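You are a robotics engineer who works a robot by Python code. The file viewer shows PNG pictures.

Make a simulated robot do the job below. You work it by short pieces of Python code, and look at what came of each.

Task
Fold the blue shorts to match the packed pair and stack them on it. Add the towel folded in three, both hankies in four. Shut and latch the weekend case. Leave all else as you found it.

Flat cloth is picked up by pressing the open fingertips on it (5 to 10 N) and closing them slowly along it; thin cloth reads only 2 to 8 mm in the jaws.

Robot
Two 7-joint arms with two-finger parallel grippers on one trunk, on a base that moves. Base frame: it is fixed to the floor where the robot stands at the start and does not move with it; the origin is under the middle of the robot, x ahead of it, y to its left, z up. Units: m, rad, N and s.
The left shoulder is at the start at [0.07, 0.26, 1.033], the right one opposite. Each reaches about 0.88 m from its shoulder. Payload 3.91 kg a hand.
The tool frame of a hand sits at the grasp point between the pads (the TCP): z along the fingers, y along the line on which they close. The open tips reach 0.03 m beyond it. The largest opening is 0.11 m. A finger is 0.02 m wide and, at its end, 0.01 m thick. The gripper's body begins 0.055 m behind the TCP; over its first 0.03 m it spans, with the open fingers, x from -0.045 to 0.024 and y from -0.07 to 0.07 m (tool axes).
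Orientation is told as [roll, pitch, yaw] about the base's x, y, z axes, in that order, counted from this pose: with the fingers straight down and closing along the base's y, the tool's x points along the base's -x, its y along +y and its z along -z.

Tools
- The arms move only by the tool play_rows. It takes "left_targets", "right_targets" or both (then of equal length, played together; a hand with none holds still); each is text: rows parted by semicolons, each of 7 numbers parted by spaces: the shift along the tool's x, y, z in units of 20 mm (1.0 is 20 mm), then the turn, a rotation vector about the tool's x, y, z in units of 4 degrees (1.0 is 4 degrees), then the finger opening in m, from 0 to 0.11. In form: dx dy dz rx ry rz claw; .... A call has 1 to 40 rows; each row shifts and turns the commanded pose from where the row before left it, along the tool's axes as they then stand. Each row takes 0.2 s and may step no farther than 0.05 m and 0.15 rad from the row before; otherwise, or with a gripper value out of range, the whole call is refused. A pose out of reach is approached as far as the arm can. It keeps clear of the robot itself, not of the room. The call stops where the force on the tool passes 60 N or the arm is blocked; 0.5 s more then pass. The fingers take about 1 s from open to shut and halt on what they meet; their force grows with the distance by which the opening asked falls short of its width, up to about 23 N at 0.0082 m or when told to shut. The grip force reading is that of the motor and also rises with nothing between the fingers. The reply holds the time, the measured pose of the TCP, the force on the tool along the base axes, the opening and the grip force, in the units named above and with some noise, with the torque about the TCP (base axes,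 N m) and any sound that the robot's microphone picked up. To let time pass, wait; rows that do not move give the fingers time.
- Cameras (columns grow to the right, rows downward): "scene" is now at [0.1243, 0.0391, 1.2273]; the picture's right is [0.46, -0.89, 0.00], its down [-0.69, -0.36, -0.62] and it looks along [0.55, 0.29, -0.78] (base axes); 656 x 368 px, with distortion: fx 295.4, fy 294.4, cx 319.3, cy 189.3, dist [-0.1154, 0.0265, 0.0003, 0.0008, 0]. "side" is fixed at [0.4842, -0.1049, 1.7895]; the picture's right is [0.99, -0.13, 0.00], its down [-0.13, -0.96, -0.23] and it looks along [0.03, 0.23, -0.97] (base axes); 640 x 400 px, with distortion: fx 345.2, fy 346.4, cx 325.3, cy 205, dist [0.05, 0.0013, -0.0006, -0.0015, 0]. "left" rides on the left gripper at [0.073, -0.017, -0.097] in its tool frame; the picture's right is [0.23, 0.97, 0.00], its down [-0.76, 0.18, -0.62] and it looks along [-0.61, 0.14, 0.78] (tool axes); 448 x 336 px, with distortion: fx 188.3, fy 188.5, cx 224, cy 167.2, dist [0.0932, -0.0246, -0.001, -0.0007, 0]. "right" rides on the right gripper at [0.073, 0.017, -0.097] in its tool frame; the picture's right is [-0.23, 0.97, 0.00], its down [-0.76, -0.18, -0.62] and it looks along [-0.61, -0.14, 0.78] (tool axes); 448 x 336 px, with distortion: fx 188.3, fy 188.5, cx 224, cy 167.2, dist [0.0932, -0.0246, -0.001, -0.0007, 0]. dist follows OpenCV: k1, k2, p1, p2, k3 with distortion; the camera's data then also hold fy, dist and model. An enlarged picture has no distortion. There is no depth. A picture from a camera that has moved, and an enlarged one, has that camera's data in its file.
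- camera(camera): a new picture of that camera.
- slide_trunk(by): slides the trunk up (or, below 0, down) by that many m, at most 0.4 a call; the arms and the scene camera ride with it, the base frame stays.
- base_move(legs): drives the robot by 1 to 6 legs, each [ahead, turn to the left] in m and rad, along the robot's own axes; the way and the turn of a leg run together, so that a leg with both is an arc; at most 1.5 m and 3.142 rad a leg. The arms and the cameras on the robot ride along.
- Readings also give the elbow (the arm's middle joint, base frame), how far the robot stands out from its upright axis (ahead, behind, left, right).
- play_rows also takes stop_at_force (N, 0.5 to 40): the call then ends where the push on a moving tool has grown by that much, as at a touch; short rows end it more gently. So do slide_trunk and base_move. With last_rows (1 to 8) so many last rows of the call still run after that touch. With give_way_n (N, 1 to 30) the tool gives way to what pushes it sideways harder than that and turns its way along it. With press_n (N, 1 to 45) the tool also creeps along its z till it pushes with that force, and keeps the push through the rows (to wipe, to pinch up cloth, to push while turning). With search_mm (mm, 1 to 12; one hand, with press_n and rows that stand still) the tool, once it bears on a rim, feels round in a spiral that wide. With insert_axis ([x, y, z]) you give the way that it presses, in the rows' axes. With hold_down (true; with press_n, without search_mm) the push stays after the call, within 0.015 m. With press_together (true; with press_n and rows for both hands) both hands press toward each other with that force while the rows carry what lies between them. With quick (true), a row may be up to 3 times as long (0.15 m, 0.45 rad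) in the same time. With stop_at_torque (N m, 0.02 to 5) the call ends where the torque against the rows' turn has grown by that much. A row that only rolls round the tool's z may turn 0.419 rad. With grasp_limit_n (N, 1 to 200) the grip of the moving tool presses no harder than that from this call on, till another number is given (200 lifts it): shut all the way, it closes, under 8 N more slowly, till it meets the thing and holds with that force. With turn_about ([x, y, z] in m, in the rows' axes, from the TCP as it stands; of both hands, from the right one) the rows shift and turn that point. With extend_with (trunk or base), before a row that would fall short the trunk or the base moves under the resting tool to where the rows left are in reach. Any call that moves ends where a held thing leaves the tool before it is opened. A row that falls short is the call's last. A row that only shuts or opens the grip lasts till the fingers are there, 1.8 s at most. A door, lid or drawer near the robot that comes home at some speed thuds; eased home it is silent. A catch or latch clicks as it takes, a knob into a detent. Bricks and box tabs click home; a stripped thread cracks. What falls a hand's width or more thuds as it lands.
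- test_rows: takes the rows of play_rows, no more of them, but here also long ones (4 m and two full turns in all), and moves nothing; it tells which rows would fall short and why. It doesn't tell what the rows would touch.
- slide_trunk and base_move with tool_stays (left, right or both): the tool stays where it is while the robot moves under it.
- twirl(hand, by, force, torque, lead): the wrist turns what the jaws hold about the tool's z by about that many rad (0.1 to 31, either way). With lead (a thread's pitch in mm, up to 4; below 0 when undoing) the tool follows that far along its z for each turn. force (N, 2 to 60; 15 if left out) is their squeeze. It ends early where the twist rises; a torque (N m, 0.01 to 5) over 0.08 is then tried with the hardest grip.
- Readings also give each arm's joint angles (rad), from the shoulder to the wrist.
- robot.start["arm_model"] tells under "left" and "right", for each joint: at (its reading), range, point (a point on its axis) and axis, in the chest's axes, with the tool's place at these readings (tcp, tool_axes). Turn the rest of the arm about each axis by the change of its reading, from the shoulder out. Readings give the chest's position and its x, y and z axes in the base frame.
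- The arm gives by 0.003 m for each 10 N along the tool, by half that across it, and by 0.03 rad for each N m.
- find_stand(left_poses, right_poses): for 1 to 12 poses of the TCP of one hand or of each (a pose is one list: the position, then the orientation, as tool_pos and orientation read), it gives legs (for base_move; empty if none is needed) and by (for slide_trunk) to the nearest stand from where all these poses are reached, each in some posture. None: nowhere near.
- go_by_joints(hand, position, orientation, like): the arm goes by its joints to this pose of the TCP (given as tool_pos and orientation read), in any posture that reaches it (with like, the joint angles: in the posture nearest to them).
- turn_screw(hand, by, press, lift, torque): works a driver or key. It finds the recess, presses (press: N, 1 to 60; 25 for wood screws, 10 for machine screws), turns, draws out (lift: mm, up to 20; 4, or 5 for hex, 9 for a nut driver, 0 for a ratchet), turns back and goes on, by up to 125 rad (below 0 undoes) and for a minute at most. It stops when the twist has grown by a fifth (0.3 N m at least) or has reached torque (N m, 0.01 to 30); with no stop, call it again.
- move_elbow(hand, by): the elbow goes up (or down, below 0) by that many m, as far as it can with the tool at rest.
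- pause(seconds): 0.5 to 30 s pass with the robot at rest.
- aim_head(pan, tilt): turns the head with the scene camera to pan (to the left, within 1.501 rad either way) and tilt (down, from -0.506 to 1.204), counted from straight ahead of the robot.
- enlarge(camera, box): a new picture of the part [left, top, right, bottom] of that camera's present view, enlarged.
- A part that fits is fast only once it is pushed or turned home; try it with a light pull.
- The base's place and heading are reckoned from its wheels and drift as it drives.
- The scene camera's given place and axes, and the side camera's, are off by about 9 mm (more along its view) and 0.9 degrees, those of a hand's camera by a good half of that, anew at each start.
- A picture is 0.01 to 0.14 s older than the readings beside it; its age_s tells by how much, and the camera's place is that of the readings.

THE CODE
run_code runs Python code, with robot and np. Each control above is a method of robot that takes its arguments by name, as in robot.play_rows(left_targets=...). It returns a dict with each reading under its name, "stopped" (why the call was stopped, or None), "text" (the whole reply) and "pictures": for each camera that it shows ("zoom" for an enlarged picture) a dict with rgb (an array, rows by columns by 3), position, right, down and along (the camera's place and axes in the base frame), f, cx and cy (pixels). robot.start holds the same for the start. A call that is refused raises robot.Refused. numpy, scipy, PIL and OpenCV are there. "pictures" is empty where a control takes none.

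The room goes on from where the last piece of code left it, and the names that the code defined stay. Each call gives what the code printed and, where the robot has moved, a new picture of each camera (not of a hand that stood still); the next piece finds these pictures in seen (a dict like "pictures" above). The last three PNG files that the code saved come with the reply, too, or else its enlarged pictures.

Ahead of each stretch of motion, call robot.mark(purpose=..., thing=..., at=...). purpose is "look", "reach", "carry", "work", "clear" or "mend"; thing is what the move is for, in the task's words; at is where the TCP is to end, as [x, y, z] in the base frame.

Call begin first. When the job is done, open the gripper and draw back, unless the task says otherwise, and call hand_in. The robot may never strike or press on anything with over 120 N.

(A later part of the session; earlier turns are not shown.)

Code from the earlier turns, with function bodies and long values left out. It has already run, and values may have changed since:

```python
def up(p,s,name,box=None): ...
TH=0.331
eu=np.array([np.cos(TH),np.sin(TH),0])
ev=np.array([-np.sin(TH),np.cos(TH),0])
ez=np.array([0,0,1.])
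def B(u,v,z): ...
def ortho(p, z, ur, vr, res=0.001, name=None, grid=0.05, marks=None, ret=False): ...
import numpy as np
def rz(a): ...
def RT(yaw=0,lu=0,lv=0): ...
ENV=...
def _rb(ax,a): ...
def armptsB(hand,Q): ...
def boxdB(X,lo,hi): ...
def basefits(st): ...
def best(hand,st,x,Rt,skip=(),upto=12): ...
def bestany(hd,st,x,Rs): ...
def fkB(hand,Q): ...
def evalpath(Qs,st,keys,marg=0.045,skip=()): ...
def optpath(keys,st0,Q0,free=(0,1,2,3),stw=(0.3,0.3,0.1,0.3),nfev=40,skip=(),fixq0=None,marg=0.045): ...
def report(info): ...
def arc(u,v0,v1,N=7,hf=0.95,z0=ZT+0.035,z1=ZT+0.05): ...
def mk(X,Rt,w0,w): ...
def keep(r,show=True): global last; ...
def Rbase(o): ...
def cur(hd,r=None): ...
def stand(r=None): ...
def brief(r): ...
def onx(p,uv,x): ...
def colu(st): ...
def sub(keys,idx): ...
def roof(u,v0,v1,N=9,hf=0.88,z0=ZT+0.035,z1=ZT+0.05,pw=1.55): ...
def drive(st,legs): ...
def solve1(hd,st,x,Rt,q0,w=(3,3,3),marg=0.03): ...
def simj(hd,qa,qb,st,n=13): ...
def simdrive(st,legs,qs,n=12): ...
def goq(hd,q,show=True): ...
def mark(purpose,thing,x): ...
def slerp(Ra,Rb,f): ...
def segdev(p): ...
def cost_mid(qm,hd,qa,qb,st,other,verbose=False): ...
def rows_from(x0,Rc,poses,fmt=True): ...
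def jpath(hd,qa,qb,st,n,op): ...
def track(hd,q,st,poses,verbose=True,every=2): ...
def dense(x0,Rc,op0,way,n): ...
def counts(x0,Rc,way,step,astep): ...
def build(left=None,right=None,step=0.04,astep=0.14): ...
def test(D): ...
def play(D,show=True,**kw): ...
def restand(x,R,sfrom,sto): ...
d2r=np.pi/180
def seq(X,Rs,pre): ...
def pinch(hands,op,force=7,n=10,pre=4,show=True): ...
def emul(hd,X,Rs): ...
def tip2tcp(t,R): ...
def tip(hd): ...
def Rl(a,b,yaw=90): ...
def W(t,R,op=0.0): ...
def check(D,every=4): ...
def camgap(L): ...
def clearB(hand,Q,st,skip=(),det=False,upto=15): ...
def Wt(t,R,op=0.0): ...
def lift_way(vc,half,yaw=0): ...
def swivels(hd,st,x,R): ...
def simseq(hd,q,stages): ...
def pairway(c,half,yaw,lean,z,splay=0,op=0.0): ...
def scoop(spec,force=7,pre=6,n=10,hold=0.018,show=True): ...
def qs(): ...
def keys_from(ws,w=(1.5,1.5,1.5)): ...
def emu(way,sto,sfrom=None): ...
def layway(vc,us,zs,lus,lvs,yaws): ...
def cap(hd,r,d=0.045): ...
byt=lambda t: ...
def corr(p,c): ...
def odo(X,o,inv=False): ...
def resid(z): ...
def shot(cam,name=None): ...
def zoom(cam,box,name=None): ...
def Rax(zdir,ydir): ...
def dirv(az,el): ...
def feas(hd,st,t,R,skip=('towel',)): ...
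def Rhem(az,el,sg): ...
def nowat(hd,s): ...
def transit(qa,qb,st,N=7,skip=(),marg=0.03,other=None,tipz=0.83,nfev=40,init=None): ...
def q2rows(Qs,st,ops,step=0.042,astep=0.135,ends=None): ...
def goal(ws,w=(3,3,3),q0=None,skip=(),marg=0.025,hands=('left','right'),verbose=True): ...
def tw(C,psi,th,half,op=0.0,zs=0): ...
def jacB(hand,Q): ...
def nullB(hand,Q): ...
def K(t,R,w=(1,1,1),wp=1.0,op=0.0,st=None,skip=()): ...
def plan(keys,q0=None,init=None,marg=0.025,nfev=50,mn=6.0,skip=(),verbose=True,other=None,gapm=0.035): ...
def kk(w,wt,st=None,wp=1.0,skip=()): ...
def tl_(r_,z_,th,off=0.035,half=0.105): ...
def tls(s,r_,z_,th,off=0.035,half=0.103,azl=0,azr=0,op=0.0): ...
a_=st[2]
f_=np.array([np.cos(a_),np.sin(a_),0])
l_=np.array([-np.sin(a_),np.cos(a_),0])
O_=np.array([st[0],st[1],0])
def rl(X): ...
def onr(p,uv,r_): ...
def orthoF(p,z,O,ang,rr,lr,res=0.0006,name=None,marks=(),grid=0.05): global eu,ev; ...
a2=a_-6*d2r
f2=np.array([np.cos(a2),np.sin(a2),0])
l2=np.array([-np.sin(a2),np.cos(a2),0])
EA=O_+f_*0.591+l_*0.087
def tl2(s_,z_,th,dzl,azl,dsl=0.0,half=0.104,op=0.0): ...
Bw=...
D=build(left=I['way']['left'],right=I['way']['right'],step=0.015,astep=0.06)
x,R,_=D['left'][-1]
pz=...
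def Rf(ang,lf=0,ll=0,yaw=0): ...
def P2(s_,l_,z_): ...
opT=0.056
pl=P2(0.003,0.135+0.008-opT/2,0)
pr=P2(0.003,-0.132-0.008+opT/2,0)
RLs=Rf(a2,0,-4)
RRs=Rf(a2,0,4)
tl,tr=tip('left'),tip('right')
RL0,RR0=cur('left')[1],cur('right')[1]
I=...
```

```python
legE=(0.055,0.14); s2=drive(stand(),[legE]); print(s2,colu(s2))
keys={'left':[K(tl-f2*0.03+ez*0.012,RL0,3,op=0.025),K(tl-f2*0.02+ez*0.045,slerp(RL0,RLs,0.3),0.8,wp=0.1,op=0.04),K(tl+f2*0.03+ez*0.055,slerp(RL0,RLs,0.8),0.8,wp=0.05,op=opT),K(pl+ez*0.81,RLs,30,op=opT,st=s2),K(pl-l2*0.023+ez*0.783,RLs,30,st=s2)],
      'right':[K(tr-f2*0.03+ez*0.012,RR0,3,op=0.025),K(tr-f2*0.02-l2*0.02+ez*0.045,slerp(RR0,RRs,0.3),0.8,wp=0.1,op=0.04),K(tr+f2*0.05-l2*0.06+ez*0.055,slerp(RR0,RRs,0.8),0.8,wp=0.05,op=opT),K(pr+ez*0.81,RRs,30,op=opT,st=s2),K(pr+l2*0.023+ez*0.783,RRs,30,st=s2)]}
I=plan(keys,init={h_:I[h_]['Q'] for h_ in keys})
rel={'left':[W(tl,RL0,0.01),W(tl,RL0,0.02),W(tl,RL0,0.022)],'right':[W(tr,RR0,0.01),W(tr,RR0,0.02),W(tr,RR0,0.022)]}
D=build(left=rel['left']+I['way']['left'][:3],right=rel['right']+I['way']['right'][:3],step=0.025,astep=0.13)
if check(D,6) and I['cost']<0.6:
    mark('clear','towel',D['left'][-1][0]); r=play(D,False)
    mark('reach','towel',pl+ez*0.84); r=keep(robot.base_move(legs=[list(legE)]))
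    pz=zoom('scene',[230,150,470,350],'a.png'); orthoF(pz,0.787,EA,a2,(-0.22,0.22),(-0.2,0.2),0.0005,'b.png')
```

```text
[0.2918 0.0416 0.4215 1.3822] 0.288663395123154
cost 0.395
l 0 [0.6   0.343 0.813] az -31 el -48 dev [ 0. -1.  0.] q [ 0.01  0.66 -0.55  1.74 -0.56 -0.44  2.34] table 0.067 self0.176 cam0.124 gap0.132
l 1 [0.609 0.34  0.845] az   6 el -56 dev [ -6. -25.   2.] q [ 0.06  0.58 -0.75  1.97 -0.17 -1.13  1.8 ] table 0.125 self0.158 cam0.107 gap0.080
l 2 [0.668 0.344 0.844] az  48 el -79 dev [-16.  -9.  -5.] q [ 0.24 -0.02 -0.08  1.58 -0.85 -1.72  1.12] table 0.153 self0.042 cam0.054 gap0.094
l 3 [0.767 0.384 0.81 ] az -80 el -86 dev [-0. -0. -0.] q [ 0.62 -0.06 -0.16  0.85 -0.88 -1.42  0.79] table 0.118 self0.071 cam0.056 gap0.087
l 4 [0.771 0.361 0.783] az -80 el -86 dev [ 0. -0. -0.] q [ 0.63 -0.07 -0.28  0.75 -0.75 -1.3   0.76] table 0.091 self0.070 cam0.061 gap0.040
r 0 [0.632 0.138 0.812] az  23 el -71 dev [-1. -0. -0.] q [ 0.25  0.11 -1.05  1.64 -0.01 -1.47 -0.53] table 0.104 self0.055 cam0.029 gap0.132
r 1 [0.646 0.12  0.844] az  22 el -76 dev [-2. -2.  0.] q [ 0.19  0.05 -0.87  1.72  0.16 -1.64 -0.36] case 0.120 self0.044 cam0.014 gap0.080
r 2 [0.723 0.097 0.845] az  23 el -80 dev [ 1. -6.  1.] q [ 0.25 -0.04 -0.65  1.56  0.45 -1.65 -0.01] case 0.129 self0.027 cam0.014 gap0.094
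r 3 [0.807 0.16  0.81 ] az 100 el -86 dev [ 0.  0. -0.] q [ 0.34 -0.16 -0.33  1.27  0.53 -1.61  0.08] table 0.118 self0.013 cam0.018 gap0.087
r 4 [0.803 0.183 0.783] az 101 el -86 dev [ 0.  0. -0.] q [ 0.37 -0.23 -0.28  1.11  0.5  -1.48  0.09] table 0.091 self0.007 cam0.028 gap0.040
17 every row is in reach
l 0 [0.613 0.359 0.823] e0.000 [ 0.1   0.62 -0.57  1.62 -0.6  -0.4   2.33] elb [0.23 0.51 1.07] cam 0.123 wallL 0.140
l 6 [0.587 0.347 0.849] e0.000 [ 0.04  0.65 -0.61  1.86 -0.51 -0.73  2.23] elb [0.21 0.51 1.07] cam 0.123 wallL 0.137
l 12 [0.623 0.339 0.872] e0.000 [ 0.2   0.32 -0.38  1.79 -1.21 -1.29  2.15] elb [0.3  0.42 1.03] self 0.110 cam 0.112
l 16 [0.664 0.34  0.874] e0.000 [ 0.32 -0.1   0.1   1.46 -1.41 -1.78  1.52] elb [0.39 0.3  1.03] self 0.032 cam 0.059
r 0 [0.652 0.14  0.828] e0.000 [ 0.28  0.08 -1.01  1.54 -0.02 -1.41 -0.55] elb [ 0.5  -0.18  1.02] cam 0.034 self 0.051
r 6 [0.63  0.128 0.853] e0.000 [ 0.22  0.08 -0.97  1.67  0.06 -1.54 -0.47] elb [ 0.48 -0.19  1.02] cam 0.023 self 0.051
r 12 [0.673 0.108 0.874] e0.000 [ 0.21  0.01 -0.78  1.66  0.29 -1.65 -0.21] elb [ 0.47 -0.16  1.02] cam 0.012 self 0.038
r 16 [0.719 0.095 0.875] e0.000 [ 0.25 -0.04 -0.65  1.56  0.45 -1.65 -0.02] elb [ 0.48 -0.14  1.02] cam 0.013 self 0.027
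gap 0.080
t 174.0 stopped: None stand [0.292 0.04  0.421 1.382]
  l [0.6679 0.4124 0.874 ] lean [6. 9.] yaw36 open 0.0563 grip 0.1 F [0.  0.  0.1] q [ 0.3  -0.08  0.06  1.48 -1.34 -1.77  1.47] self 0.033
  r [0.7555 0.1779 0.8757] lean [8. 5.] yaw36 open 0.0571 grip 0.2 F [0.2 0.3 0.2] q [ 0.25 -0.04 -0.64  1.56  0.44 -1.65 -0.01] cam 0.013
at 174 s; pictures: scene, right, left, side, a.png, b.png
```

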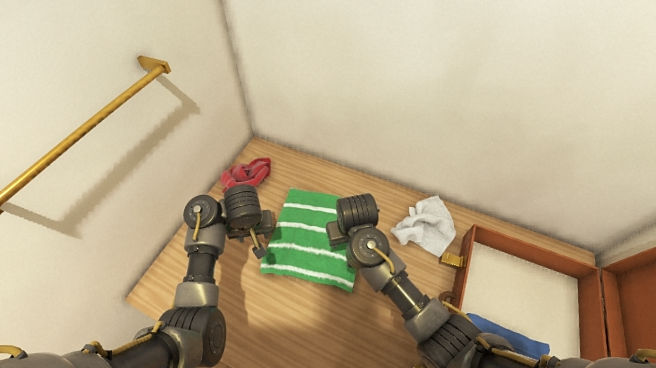

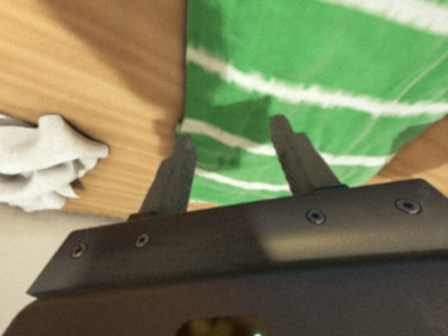

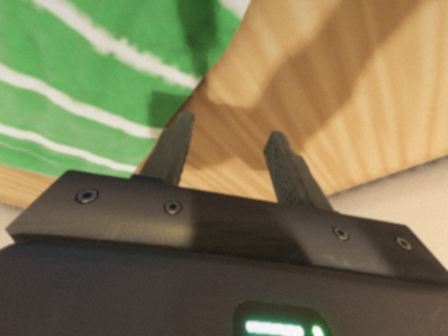

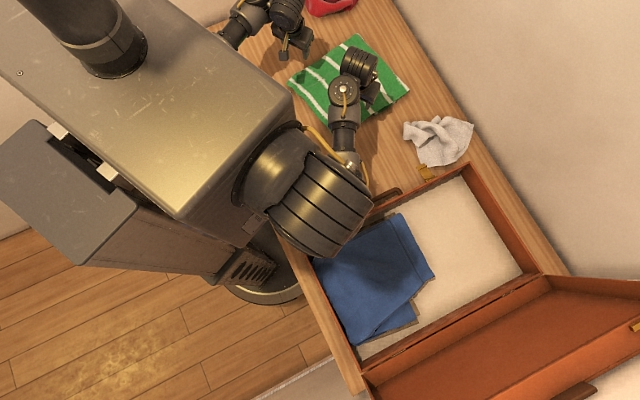

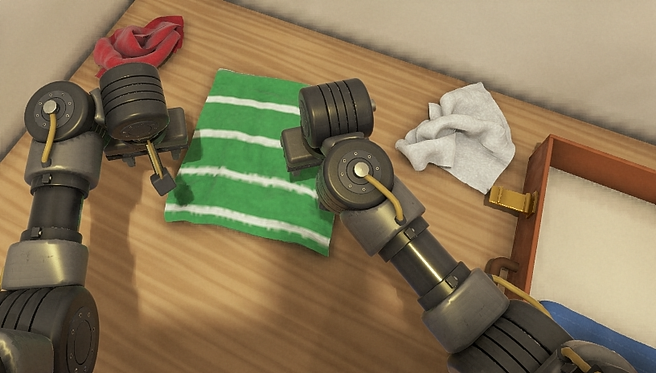

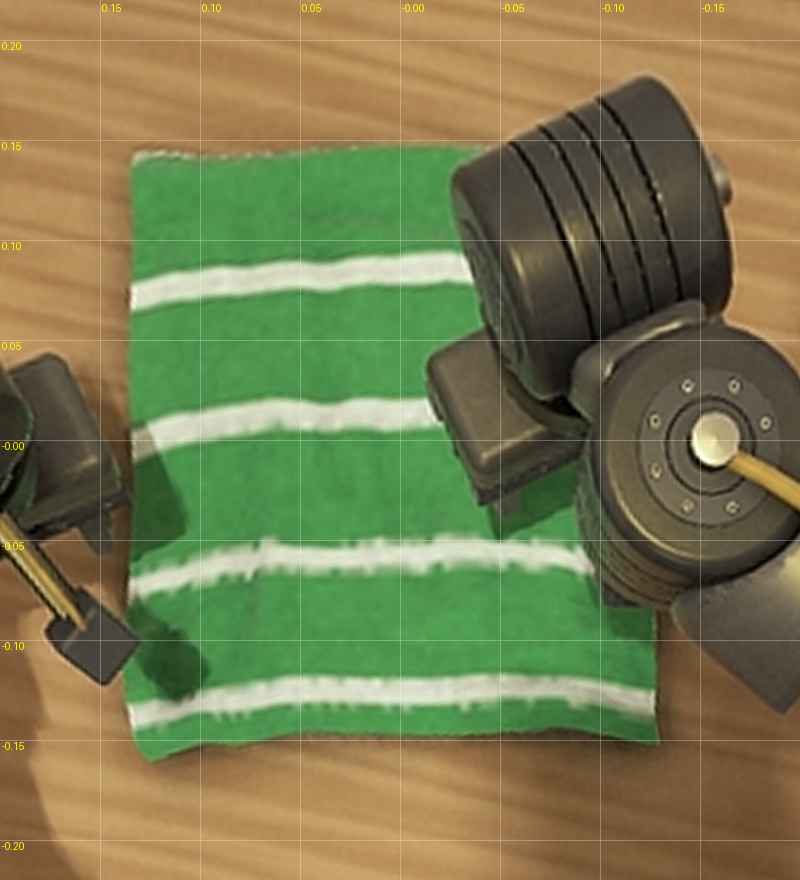

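```python
import inspect
p=shot('side'); up(p,2,'a.png')
p2=shot('scene'); up(p2,2,'b.png')
print(stand(), EA, f2,l2,a2,pl,pr,opT)
```

```text
[0.2917 0.0399 0.4214 1.382 ] [0.784  0.2702 0.    ] [0.9844 0.1759 0.    ] [-0.1759  0.9844  0.    ] 0.17677578542726377 [0.7668 0.384  0.    ] [0.8067 0.1605 0.    ] 0.056
at 174 s; pictures: a.png, b.png
```

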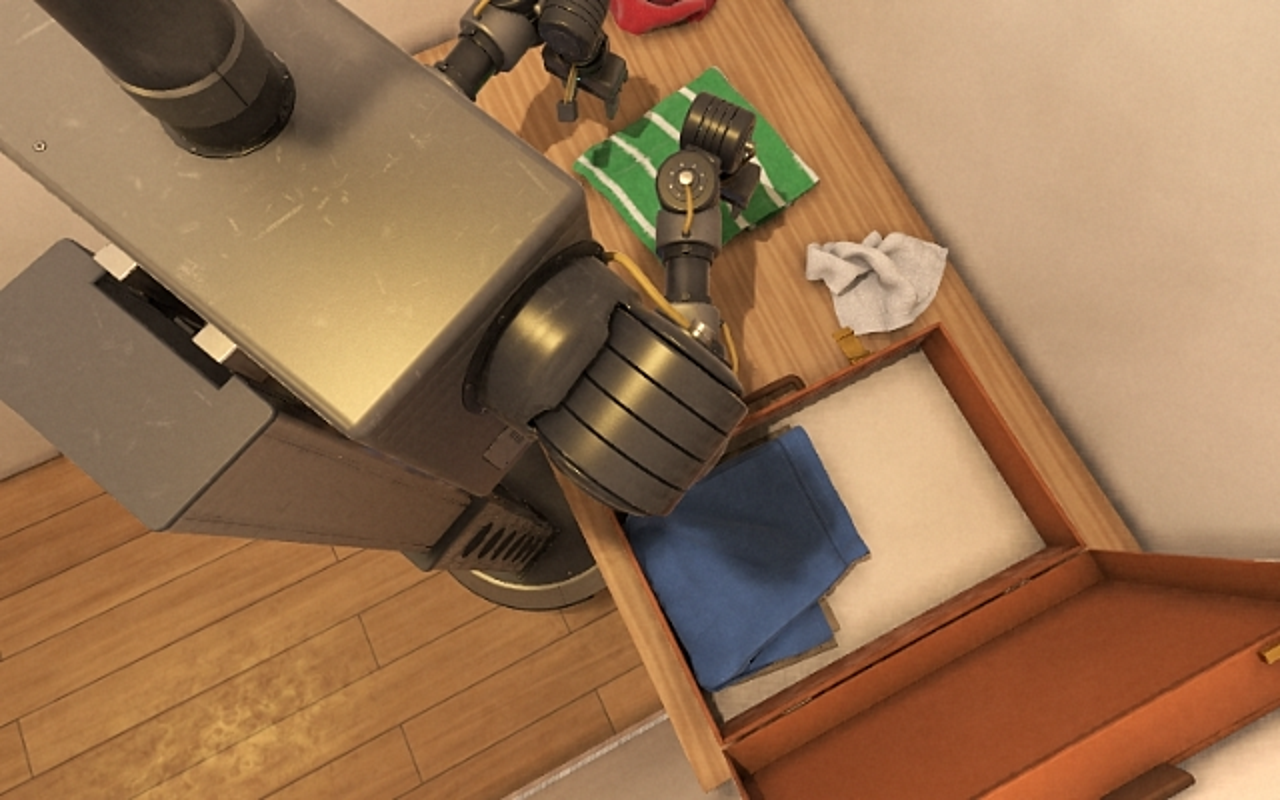

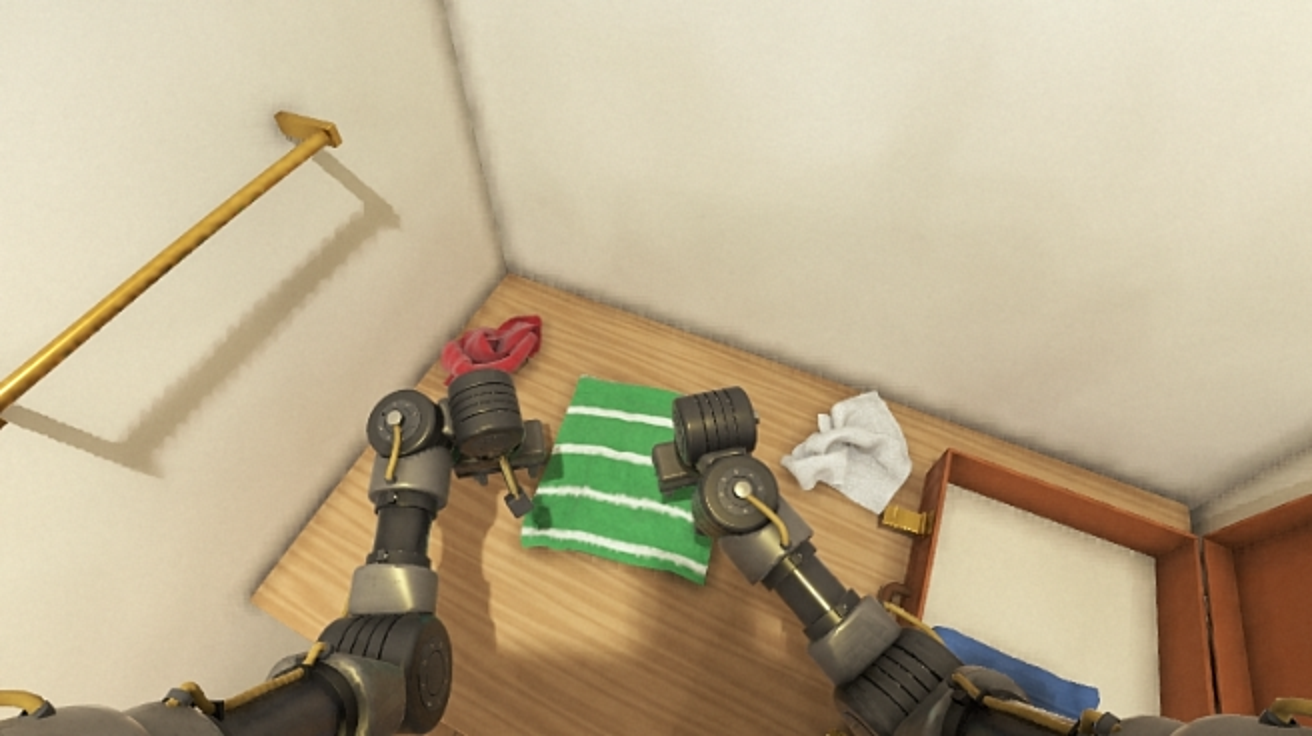

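```python
orthoF(p2,0.785,EA,a2,(-0.22,0.22),(-0.25,0.25),0.0006,'a.png')
orthoF(p,0.785,EA,a2,(-0.22,0.22),(-0.25,0.25),0.0006,'b.png')
wl=[W((pl[0],pl[1],0.81),RLs,opT),W((pl[0],pl[1],0.785),RLs,opT)]
wr=[W((pr[0],pr[1],0.81),RRs,opT),W((pr[0],pr[1],0.785),RRs,opT)]
D=build(left=wl,right=wr,step=0.02); check(D,2)
```

```text
8 every row is in reach
l 0 [0.684 0.408 0.868] e0.000 [ 0.36 -0.07  0.03  1.38 -1.34 -1.71  1.45] elb [0.41 0.35 1.04] self 0.040 cam 0.061
l 2 [0.717 0.399 0.857] e0.000 [ 0.49 -0.01 -0.11  1.16 -1.3  -1.54  1.38] elb [0.44 0.38 1.06] self 0.062 cam 0.069
l 4 [0.75  0.39  0.846] e0.000 [ 0.63  0.01 -0.26  0.9  -1.16 -1.35  1.2 ] elb [0.48 0.4  1.09] cam 0.074 self 0.081
l 6 [0.766 0.386 0.827] e0.000 [ 0.71  0.   -0.36  0.7  -1.01 -1.21  1.01] elb [0.5  0.41 1.11] cam 0.076 self 0.089
l 7 [0.766 0.386 0.815] e0.000 [ 0.71  0.   -0.4   0.65 -0.94 -1.16  0.96] elb [0.5  0.4  1.11] cam 0.077 self 0.089
r 0 [0.764 0.175 0.87 ] e0.000 [ 0.26 -0.07 -0.6   1.52  0.46 -1.65  0.  ] elb [ 0.56 -0.08  1.02] cam 0.014 self 0.023
r 2 [0.781 0.168 0.858] e0.000 [ 0.28 -0.11 -0.5   1.42  0.49 -1.64  0.03] elb [ 0.56 -0.06  1.03] cam 0.015 self 0.017
r 4 [0.798 0.162 0.846] e0.000 [ 0.32 -0.15 -0.39  1.32  0.52 -1.62  0.06] elb [ 0.57 -0.05  1.04] self 0.013 cam 0.017
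r 6 [0.807 0.158 0.827] e0.000 [ 0.34 -0.18 -0.3   1.22  0.52 -1.56  0.07] elb [ 0.57 -0.04  1.04] self 0.010 cam 0.022
r 7 [0.807 0.158 0.815] e0.000 [ 0.34 -0.2  -0.27  1.17  0.51 -1.51  0.06] elb [ 0.57 -0.03  1.04] self 0.008 cam 0.025
gap 0.086
at 174 s; pictures: scene, side, a.png, b.png
```

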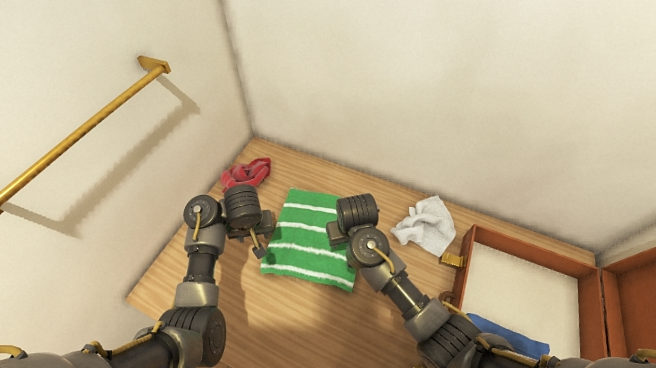

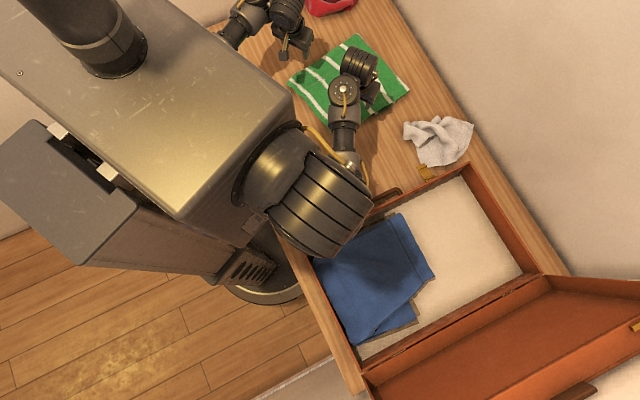

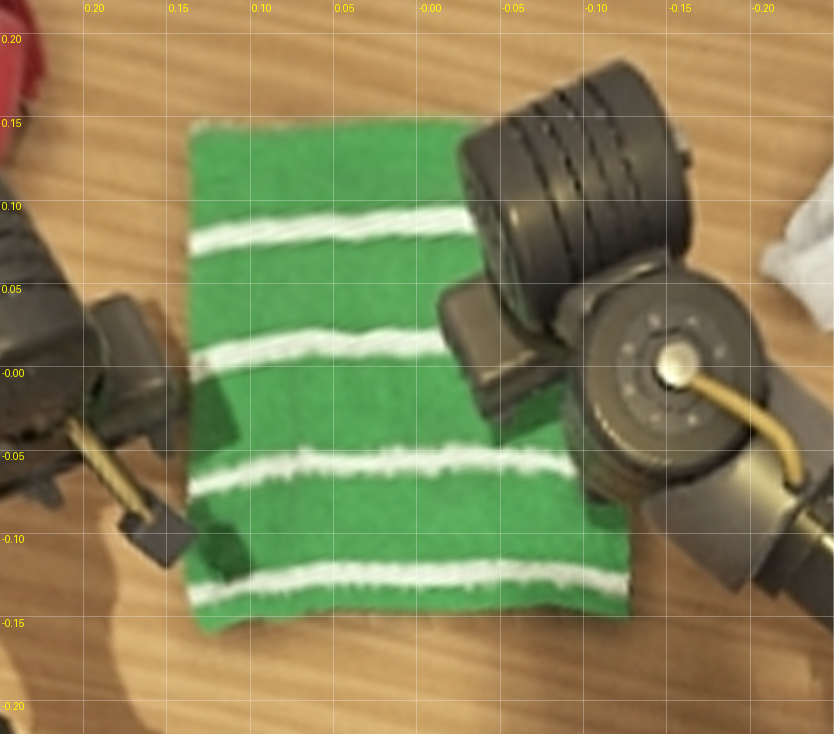

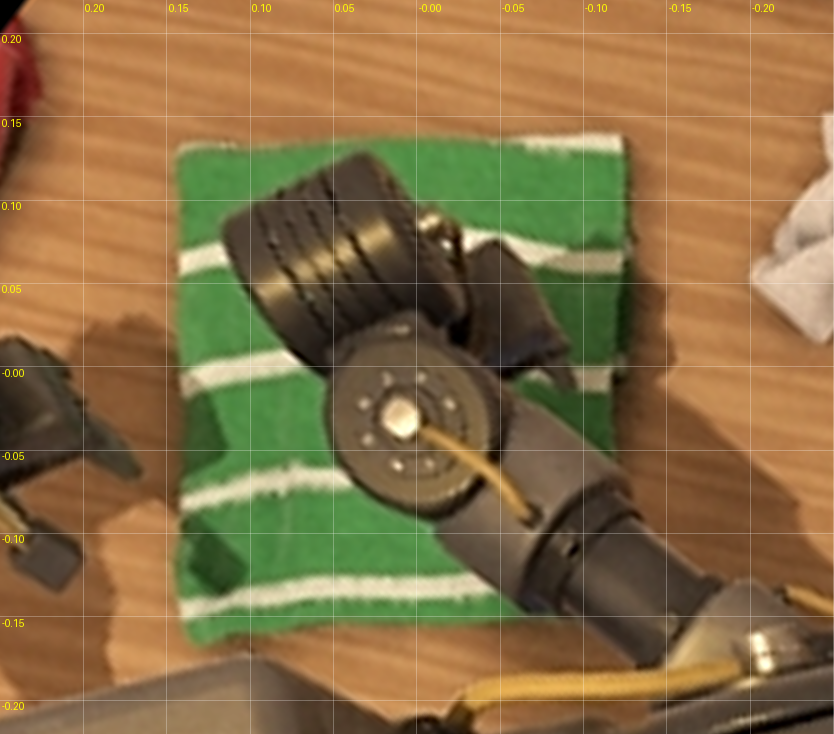

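```python
def P3(p,z): return np.array([p[0],p[1],z])
gl=pl-l2*0.023; gr=pr+l2*0.023
wl=[W(P3(pl,0.81),RLs,opT),W(P3(pl,0.785),RLs,opT),W(P3(gl,0.783),RLs,0.01),W(P3(gl,0.85),RLs,0.0)]
wr=[W(P3(pr,0.81),RRs,opT),W(P3(pr,0.785),RRs,opT),W(P3(gr,0.783),RRs,0.01),W(P3(gr,0.85),RRs,0.0)]
D=build(left=wl,right=wr,step=0.02); check(D,3)
print(np.linalg.norm(gl-gr), {k:(np.round(v[0],3),np.round(v[1],3)) for k,v in ENV.items()})
```

```text
14 every row is in reach
l 0 [0.684 0.408 0.868] e0.000 [ 0.36 -0.07  0.03  1.38 -1.34 -1.71  1.45] elb [0.41 0.35 1.04] self 0.040 cam 0.061
l 3 [0.734 0.395 0.851] e0.000 [ 0.56  0.01 -0.19  1.04 -1.24 -1.45  1.3 ] elb [0.46 0.39 1.08] cam 0.072 self 0.073
l 6 [0.766 0.386 0.827] e0.000 [ 0.71  0.   -0.36  0.7  -1.01 -1.21  1.01] elb [0.5  0.41 1.11] cam 0.076 self 0.089
l 9 [0.77  0.363 0.813] e0.000 [ 0.71 -0.03 -0.42  0.65 -0.91 -1.17  0.97] elb [0.5  0.39 1.11] cam 0.077 self 0.083
l 12 [0.77  0.363 0.863] e0.000 [ 0.7  -0.05 -0.25  0.8  -1.19 -1.37  1.16] elb [0.5  0.39 1.11] cam 0.071 self 0.082
l 13 [0.77  0.363 0.88 ] e0.000 [ 0.71 -0.07 -0.17  0.82 -1.3  -1.44  1.23] elb [0.51 0.39 1.11] cam 0.067 self 0.081
r 0 [0.764 0.175 0.87 ] e0.000 [ 0.26 -0.07 -0.6   1.52  0.46 -1.65  0.  ] elb [ 0.56 -0.08  1.02] cam 0.014 self 0.023
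r 3 [0.79  0.165 0.852] e0.000 [ 0.3  -0.13 -0.44  1.37  0.51 -1.63  0.04] elb [ 0.56 -0.06  1.03] self 0.015 cam 0.016
r 6 [0.807 0.158 0.827] e0.000 [ 0.34 -0.18 -0.3   1.22  0.52 -1.56  0.07] elb [ 0.57 -0.04  1.04] self 0.010 cam 0.022
r 9 [0.803 0.181 0.813] e0.000 [ 0.37 -0.23 -0.28  1.1   0.51 -1.47  0.09] elb [ 0.57 -0.02  1.05] self 0.007 cam 0.029
r 12 [0.803 0.181 0.863] e0.000 [ 0.38 -0.18 -0.4   1.28  0.58 -1.66  0.11] elb [ 0.58 -0.03  1.05] self 0.015 cam 0.015
r 13 [0.803 0.181 0.88 ] e0.000 [ 0.39 -0.16 -0.44  1.33  0.59 -1.72  0.12] elb [ 0.58 -0.04  1.05] cam 0.011 self 0.019
gap 0.041
0.18100000000000002 {'wallL': (array([-2.   ,  0.685,  0.   ]), array([2, 2, 3])), 'wallR': (array([-2, -2,  0]), array([ 2.  , -0.57,  3.  ])), 'wallB': (array([ 1.06, -2.  ,  0.  ]), array([2, 2, 3])), 'lid': (array([ 0.405, -0.57 ,  0.86 ]), array([ 0.945, -0.487,  1.24 ])), 'table': (array([ 0.355, -0.54 ,  0.7  ]), array([1.055, 0.68 , 0.779])), 'case': (array([ 0.405, -0.48 ,  0.77 ]), array([ 0.945, -0.135,  0.872])), 'rail': (array([0.378, 0.598, 1.25 ]), array([0.77 , 0.7  , 1.277]))}
at 174 s; pictures: scene, side
```

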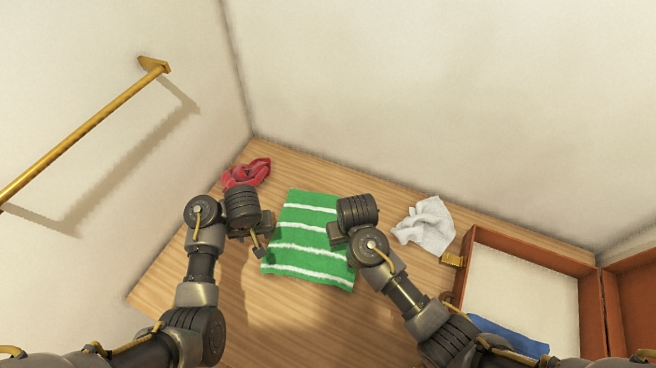

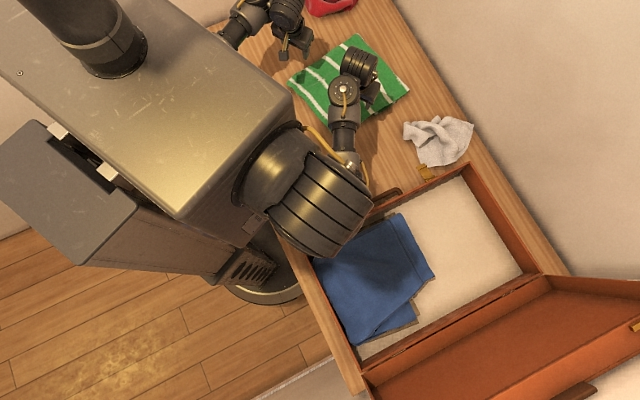

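```python
s0=stand()
Ql=track('left',np.array(last['left_joint angles']),s0,D['left'],verbose=False); Qr=track('right',np.array(last['right_joint angles']),s0,D['right'],verbose=False)
qg={'left':Ql[-1],'right':Qr[-1]}
hfT=0.092
def pk(c,yaw,lean,z,st,w=(1,0.5,1.5),wp=1.0,half=None,skip=()):
    a,b=pairway(c,half or hfT,yaw,lean,z,splay=4); return kk(a,w,st,wp,skip),kk(b,w,st,wp,skip)
for s1 in ([0.292,0.04,-0.50,1.382],[0.292,0.04,-0.50,1.30],[0.30,-0.06,-0.36,1.32]):
    s1=np.array(s1)
    c0=(gl+gr)[:2]/2
    # carried pose, chest-relative
    def rel(st,x,y): return np.array(st[:2])+rz(st[2])[:2,:2]@[x,y]
    dz=s1[3]-s0[3]
    ks=[pk(c0,10,10,0.92,s0),pk(rel(s0,0.56,0.0),24,30,1.06-dz,s0,wp=(0.3,0.3,1)),pk(rel(s1,0.56,0.0),24+np.degrees(s1[2]-s0[2]),30,1.06,s1,wp=(0.3,0.3,1)),
        pk((0.85,-0.30),-3,35,1.02,s1),pk((0.895,-0.305),0,35,0.94,s1),pk((0.82,-0.305),0,30,0.865,s1),pk((0.745,-0.305),0,20,0.805,s1)]
    I=plan({'left':[k[0] for k in ks],'right':[k[1] for k in ks]},q0=qg,nfev=40)
```

```text
cost 0.304
l 0 [0.771 0.363 0.92 ] az   5 el -58 dev [ -1. -21.  -0.] q [ 0.41  0.16 -0.43  1.67 -1.05 -1.27  1.31] rail 0.180 self0.083 cam0.085 gap0.051
l 1 [0.765 0.353 1.06 ] az  18 el -40 dev [  1. -20.  -0.] q [ 0.44  0.19 -0.55  2.09 -0.89 -1.59  1.51] rail 0.188 self0.088 cam0.080 gap0.053
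l 2 [ 0.828 -0.148  1.06 ] az -30 el -43 dev [ -2. -17.  -1.] q [ 0.42  0.11 -0.51  2.06 -0.86 -1.69  1.41] case 0.214 self0.071 cam0.071 gap0.049
l 3 [ 0.855 -0.208  1.02 ] az -15 el -55 dev [3. 1. 0.] q [ 0.62 -0.03 -0.61  1.6  -0.69 -1.77  1.69] case 0.203 self0.069 cam0.079 gap0.035
l 4 [ 0.895 -0.213  0.94 ] az -15 el -59 dev [ 4.  5. -0.] q [ 0.7   0.05 -0.75  1.3  -0.6  -1.46  1.77] case 0.134 self0.088 cam0.096 gap0.034
l 5 [ 0.82  -0.213  0.865] az -19 el -66 dev [ 4.  7. -0.] q [ 0.59  0.02 -0.82  1.27 -0.56 -1.41  1.82] case 0.072 self0.068 cam0.099 gap0.034
l 6 [ 0.745 -0.213  0.805] az -24 el -77 dev [1. 8. 0.] q [ 0.49 -0.08 -0.75  1.16 -0.59 -1.38  1.81] case 0.019 self0.041 cam0.100 gap0.032
r 0 [0.803 0.182 0.92 ] az  36 el -75 dev [-3. -4. -0.] q [ 0.37  0.01 -0.7   1.69  0.66 -1.77  0.3 ] case 0.149 self0.045 cam0.013 gap0.051
r 1 [0.84  0.185 1.06 ] az  35 el -53 dev [-3. -6.  0.] q [ 0.51  0.18 -0.81  2.04  0.57 -1.77  0.3 ] case 0.169 self0.088 cam0.014 gap0.053
r 2 [ 0.74  -0.309  1.06 ] az -14 el -51 dev [-5. -8. -0.] q [ 0.45  0.16 -0.75  2.06  0.6  -1.72  0.2 ] lid 0.107 self0.079 cam0.014 gap0.049
r 3 [ 0.845 -0.392  1.02 ] az -10 el -59 dev [8. 4. 1.] q [ 0.59 -0.19 -0.15  1.46  0.3  -1.53 -0.49] lid 0.027 self0.050 cam0.024 gap0.035
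r 4 [ 0.895 -0.397  0.94 ] az -10 el -56 dev [ 9.  1. -0.] q [ 0.64 -0.25  0.    1.08  0.16 -1.14 -0.53] lid 0.022 self0.052 cam0.054 gap0.034
r 5 [ 0.82  -0.397  0.865] az -11 el -63 dev [ 9.  3. -0.] q [ 0.47 -0.2  -0.02  1.17  0.16 -1.18 -0.56] lid 0.022 self0.031 cam0.051 gap0.034
r 6 [ 0.745 -0.397  0.805] az -14 el -76 dev [7. 7. 0.] q [ 0.42 -0.13 -0.09  1.14  0.21 -1.33 -0.57] lid 0.019 self0.033 cam0.041 gap0.032
cost 0.595
l 0 [0.771 0.363 0.92 ] az 169 el -74 dev [-10.  25.  -1.] q [ 0.98 -0.2   0.    0.38 -1.32 -1.81  1.28] rail 0.173 self0.103 cam0.046 gap0.045
l 1 [0.766 0.353 1.142] az   9 el -26 dev [ 11. -33.   1.] q [ 0.59  0.32 -0.59  2.26 -1.2  -1.43  1.95] rail 0.128 self0.124 cam0.102 gap0.076
l 2 [ 0.828 -0.148  1.06 ] az -31 el -32 dev [ -1. -28.  -1.] q [ 0.46  0.05 -0.44  2.21 -0.99 -1.76  1.44] table 0.173 self0.064 cam0.067 gap0.050
l 3 [ 0.855 -0.208  1.02 ] az -22 el -48 dev [ 9. -5.  0.] q [ 0.61 -0.11 -0.45  1.8  -0.85 -1.86  1.63] case 0.188 self0.059 cam0.072 gap0.046
l 4 [ 0.895 -0.213  0.94 ] az -15 el -57 dev [ 4.  3. -0.] q [ 0.69 -0.05 -0.51  1.46 -0.79 -1.7   1.74] case 0.130 self0.078 cam0.084 gap0.034
l 5 [ 0.82  -0.213  0.865] az -18 el -65 dev [ 4.  6. -0.] q [ 0.55 -0.08 -0.57  1.47 -0.76 -1.67  1.8 ] case 0.071 self0.053 cam0.088 gap0.034
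l 6 [ 0.745 -0.213  0.805] az -23 el -76 dev [1. 7. 0.] q [ 0.43 -0.17 -0.5   1.39 -0.76 -1.69  1.77] case 0.019 self0.021 cam0.086 gap0.032
r 0 [0.803 0.182 0.92 ] az  35 el -75 dev [-2. -4. -0.] q [ 0.37  0.02 -0.71  1.69  0.66 -1.77  0.3 ] case 0.150 self0.046 cam0.013 gap0.045
r 1 [0.84  0.185 1.142] az  35 el -45 dev [ -5. -14.   0.] q [ 0.65  0.24 -0.87  2.19  0.53 -1.86  0.44] case 0.203 self0.111 cam0.013 gap0.076
r 2 [ 0.74  -0.309  1.06 ] az -17 el -45 dev [ -4. -14.  -0.] q [ 0.65  0.24 -0.87  2.19  0.53 -1.86  0.43] lid 0.052 self0.111 cam0.013 gap0.050
r 3 [ 0.845 -0.392  1.02 ] az -12 el -54 dev [ 9. -1.  1.] q [ 0.66 -0.15 -0.25  1.61  0.43 -1.67 -0.5 ] lid 0.030 self0.065 cam0.014 gap0.046
r 4 [ 0.895 -0.397  0.94 ] az -10 el -56 dev [ 9.  2. -0.] q [ 0.7  -0.25 -0.08  1.24  0.31 -1.37 -0.6 ] lid 0.023 self0.060 cam0.038 gap0.034
r 5 [ 0.82  -0.397  0.865] az -11 el -63 dev [ 9.  3. -0.] q [ 0.51 -0.19 -0.12  1.38  0.32 -1.44 -0.63] lid 0.022 self0.038 cam0.034 gap0.034
r 6 [ 0.745 -0.397  0.805] az -14 el -77 dev [7. 7. 0.] q [ 0.43 -0.09 -0.2   1.38  0.35 -1.59 -0.61] lid 0.018 self0.040 cam0.022 gap0.032
cost 1.409
l 0 [0.771 0.363 0.92 ] az 139 el -63 dev [-25.  27.  -1.] q [ 0.98 -0.26 -0.27  0.38 -1.02 -1.85  1.19] wallB 0.163 self0.095 cam0.046 gap0.036
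l 1 [0.766 0.353 1.122] az  26 el -37 dev [ -3. -24.  -7.] q [ 0.4  -0.18 -0.2   2.14 -1.32 -1.86  1.56] rail 0.206 self0.020 cam0.060 gap0.056
l 2 [ 0.858 -0.172  1.06 ] az -20 el -37 dev [ -4. -23.  -1.] q [ 0.4  -0.2  -0.17  2.14 -1.32 -1.86  1.41] case 0.175 self0.017 cam0.051 gap0.055
l 3 [ 0.855 -0.208  1.02 ] az -20 el -44 dev [ 9. -9. -0.] q [ 0.45 -0.19 -0.27  1.95 -1.3  -1.86  1.76] case 0.176 self0.024 cam0.072 gap0.041
l 4 [ 0.895 -0.213  0.94 ] az -15 el -64 dev [ 2. 10. -3.] q [ 0.58 -0.21 -0.15  1.49 -1.19 -1.82  1.75] case 0.146 self0.045 cam0.077 gap0.032
l 5 [ 0.821 -0.214  0.864] az 169 el -62 dev [-8. 58.  4.] q [ 0.97 -0.27  0.29  0.35 -0.86 -1.89  1.35] case 0.061 self0.096 cam0.056 gap0.039
l 6 [ 0.746 -0.213  0.806] az 174 el -56 dev [-5. 54.  5.] q [ 0.81 -0.3   0.34  0.38 -1.04 -1.87  1.45] case -0.000 self0.075 cam0.061 gap0.040
r 0 [0.803 0.182 0.92 ] az  54 el -71 dev [-9. -4. -1.] q [ 0.27 -0.07 -0.5   1.74  0.63 -1.7   0.13] case 0.143 self0.024 cam0.013 gap0.036
r 1 [0.841 0.185 1.122] az  43 el -43 dev [-11. -15.  -0.] q [ 0.44  0.11 -0.63  2.19  0.53 -1.71  0.16] case 0.157 self0.071 cam0.013 gap0.056
r 2 [ 0.792 -0.344  1.06 ] az  -2 el -43 dev [-10. -15.  -1.] q [ 0.45  0.12 -0.65  2.19  0.51 -1.72  0.19] lid 0.027 self0.074 cam0.013 gap0.055
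r 3 [ 0.845 -0.392  1.02 ] az -14 el -48 dev [11. -6.  1.] q [ 0.52  0.09 -0.58  1.9   0.43 -1.64 -0.03] lid 0.028 self0.077 cam0.014 gap0.041
r 4 [ 0.895 -0.397  0.94 ] az -12 el -65 dev [ 9. 10.  1.] q [ 0.61 -0.12 -0.35  1.42  0.32 -1.6  -0.24] lid 0.022 self0.059 cam0.016 gap0.032
r 5 [ 0.82  -0.397  0.865] az -20 el -70 dev [11. 11.  1.] q [ 0.43 -0.02 -0.43  1.53  0.34 -1.62 -0.21] lid 0.025 self0.048 cam0.014 gap0.039
r 6 [ 0.745 -0.397  0.805] az -26 el -76 dev [10.  7.  3.] q [ 0.27  0.04 -0.45  1.61  0.36 -1.63 -0.2 ] case 0.019 self0.049 cam0.013 gap0.040
at 174 s; pictures: none, as the robot has not moved
```

```python
mark('reach','towel',P3((pl+pr)/2,0.815))
D=build(left=[W(P3(pl,0.803),RLs,opT)],right=[W(P3(pr,0.803),RRs,opT)],step=0.03)
play(D)
pa=shot('left'); pb=shot('right'); up(pa,2,'a.png'); up(pb,2,'b.png')
```

```text
t 176.0 stopped: None stand [0.292 0.042 0.422 1.382]
  l [0.7659 0.3873 0.8322] lean [ 1. -4.] yaw10 open 0.0563 grip 0.0 F [-0.3  0.1 -0.1] q [ 0.68 -0.01 -0.29  0.75 -1.   -1.28  0.97] cam 0.070
  r [0.8077 0.1598 0.8329] lean [-1.  4.] yaw10 open 0.0571 grip 0.1 F [ 0.1  0.7 -0.1] q [ 0.32 -0.15 -0.26  1.27  0.15 -1.59  0.39] self 0.015
   > left joints allow a turn about the tool's z of: [5.585, -3.491]
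   > right joints allow a turn about the tool's z of: [0.0, -6.109]
at 176 s; pictures: scene, right, left, side, a.png, b.png
```

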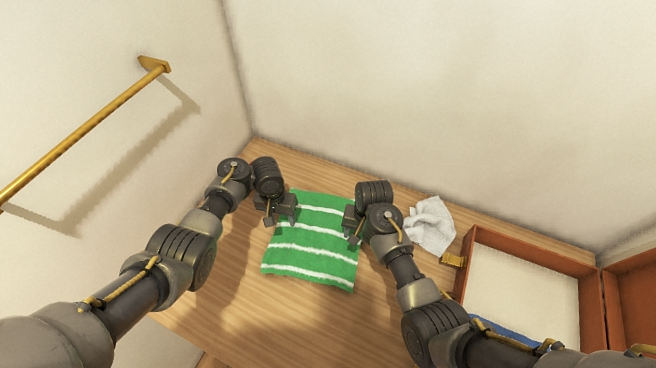

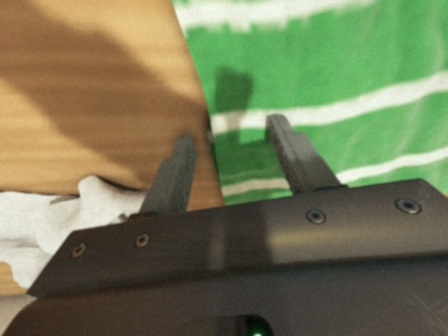

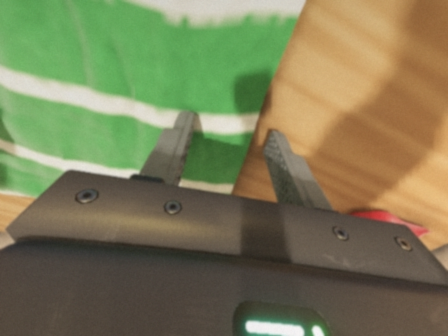

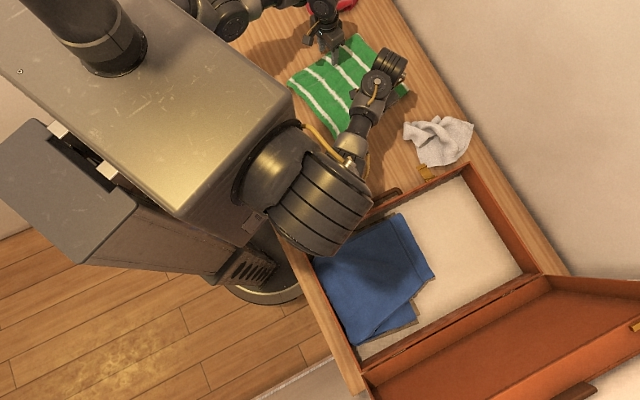

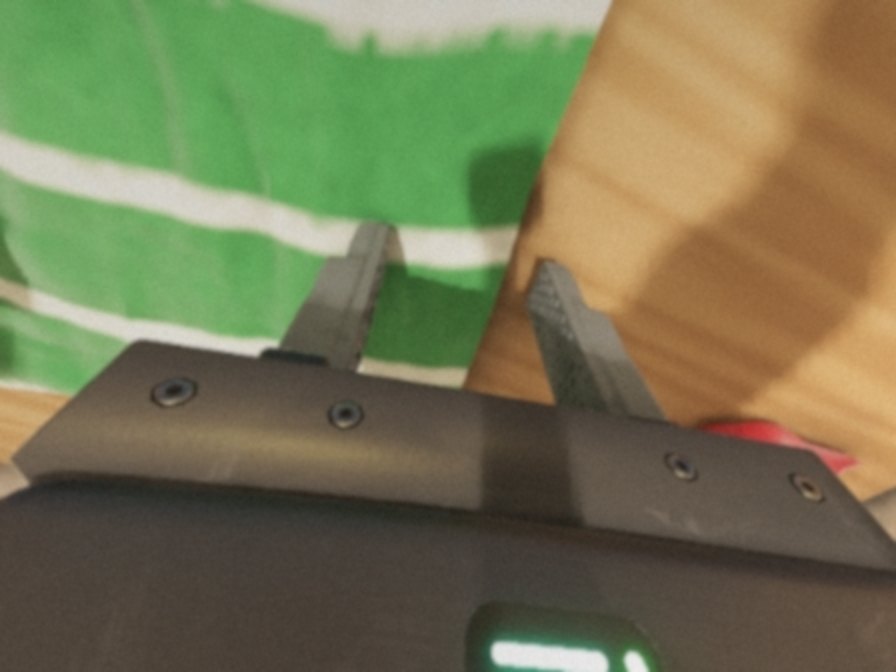

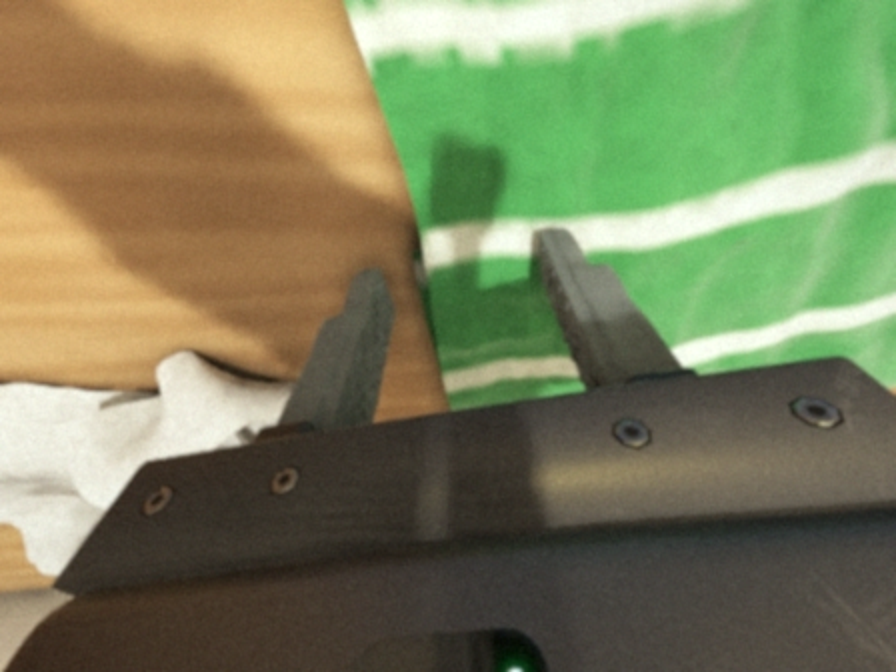

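```python
def fmarks(hd,O,ang,op):
    x,R=cur(hd); t=x+0.03*R[:,2]; o=[]
    for s in (1,-1):
        for a in (0.01,-0.01):
            for b in (0,0.01):
                m=t+R[:,1]*s*(op/2+b)+R[:,0]*a; d=rz(-ang)@(m-np.array([O[0],O[1],0])); o.append(d[:2])
    return o
orthoF(pa,0.784,EA,a2,(-0.08,0.08),(0.04,0.2),0.00025,'a.png',marks=fmarks('left',EA,a2,opT),grid=0.02)
orthoF(pb,0.784,EA,a2,(-0.08,0.08),(-0.2,-0.04),0.00025,'b.png',marks=fmarks('right',EA,a2,opT),grid=0.02)
```

```text
at 176 s; pictures: a.png, b.png
```

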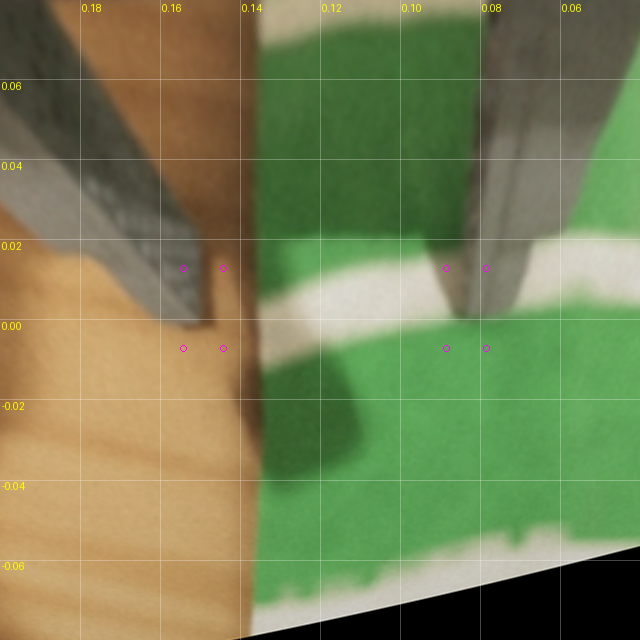

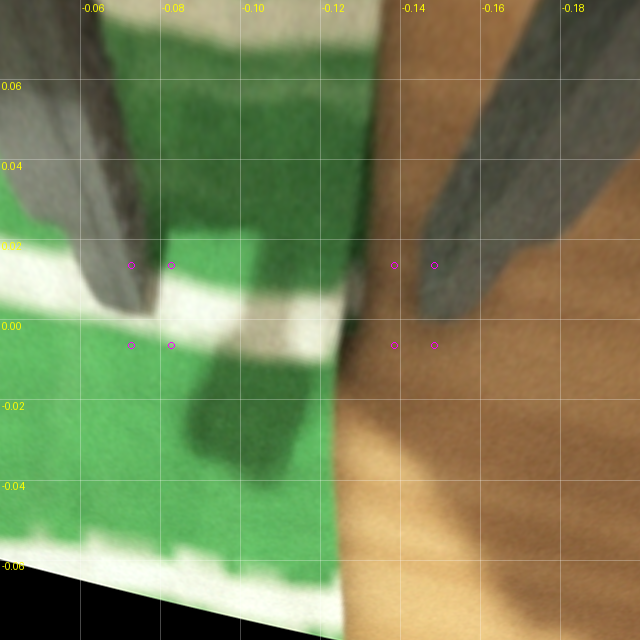

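```python
D=build(left=[W(P3(pl,0.784),RLs,opT)],right=[W(P3(pr,0.784),RRs,opT)],step=0.01)
play(D,stop_at_force=5)
scoop({'left':(opT,-l2),'right':(opT,l2)},force=6,pre=4,hold=0.012)
pa=shot('left'); pb=shot('right'); up(pa,2,'a.png'); up(pb,2,'b.png')
```

```text
t 177.1 stopped: None stand [0.293 0.041 0.422 1.382]
  l [0.7673 0.3862 0.8146] lean [ 1. -4.] yaw10 open 0.0563 grip 0.6 F [-0.1 -0.1  2.1] q [ 0.69 -0.01 -0.35  0.68 -0.9  -1.21  0.9 ] cam 0.072
  r [0.8074 0.1579 0.8146] lean [-1.  4.] yaw10 open 0.057 grip 0.1 F [-0.  -0.1  2.4] q [ 0.32 -0.16 -0.24  1.22  0.14 -1.52  0.38] self 0.014
   > left joints allow a turn about the tool's z of: [5.585, -2.967]
   > right joints allow a turn about the tool's z of: [0.0, -6.109]
t 186.1 stopped: None stand [0.292 0.041 0.422 1.382]
  l [0.7715 0.3644 0.8153] lean [ 1. -4.] yaw10 open 0.009 grip 7.3 F [-0.8  0.9  5.4] q [ 0.68 -0.04 -0.37  0.69 -0.87 -1.22  0.92] cam 0.072
  r [0.8044 0.1782 0.815 ] lean [-0.  4.] yaw10 open 0.0141 grip 20.8 F [-0.  -0.3  6.1] q [ 0.34 -0.18 -0.28  1.17  0.16 -1.5   0.41] self 0.013
   > left joints allow a turn about the tool's z of: [5.585, -2.618]
   > right joints allow a turn about the tool's z of: [0.0, -6.109]
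   > the right upper arm leant on something, up to 46 N
   > hardest press of base, trunk or arm so far: 46 N
at 186 s; hardest press of base, trunk or arm so far: 46 N; pictures: scene, right, left, side, a.png, b.png
```

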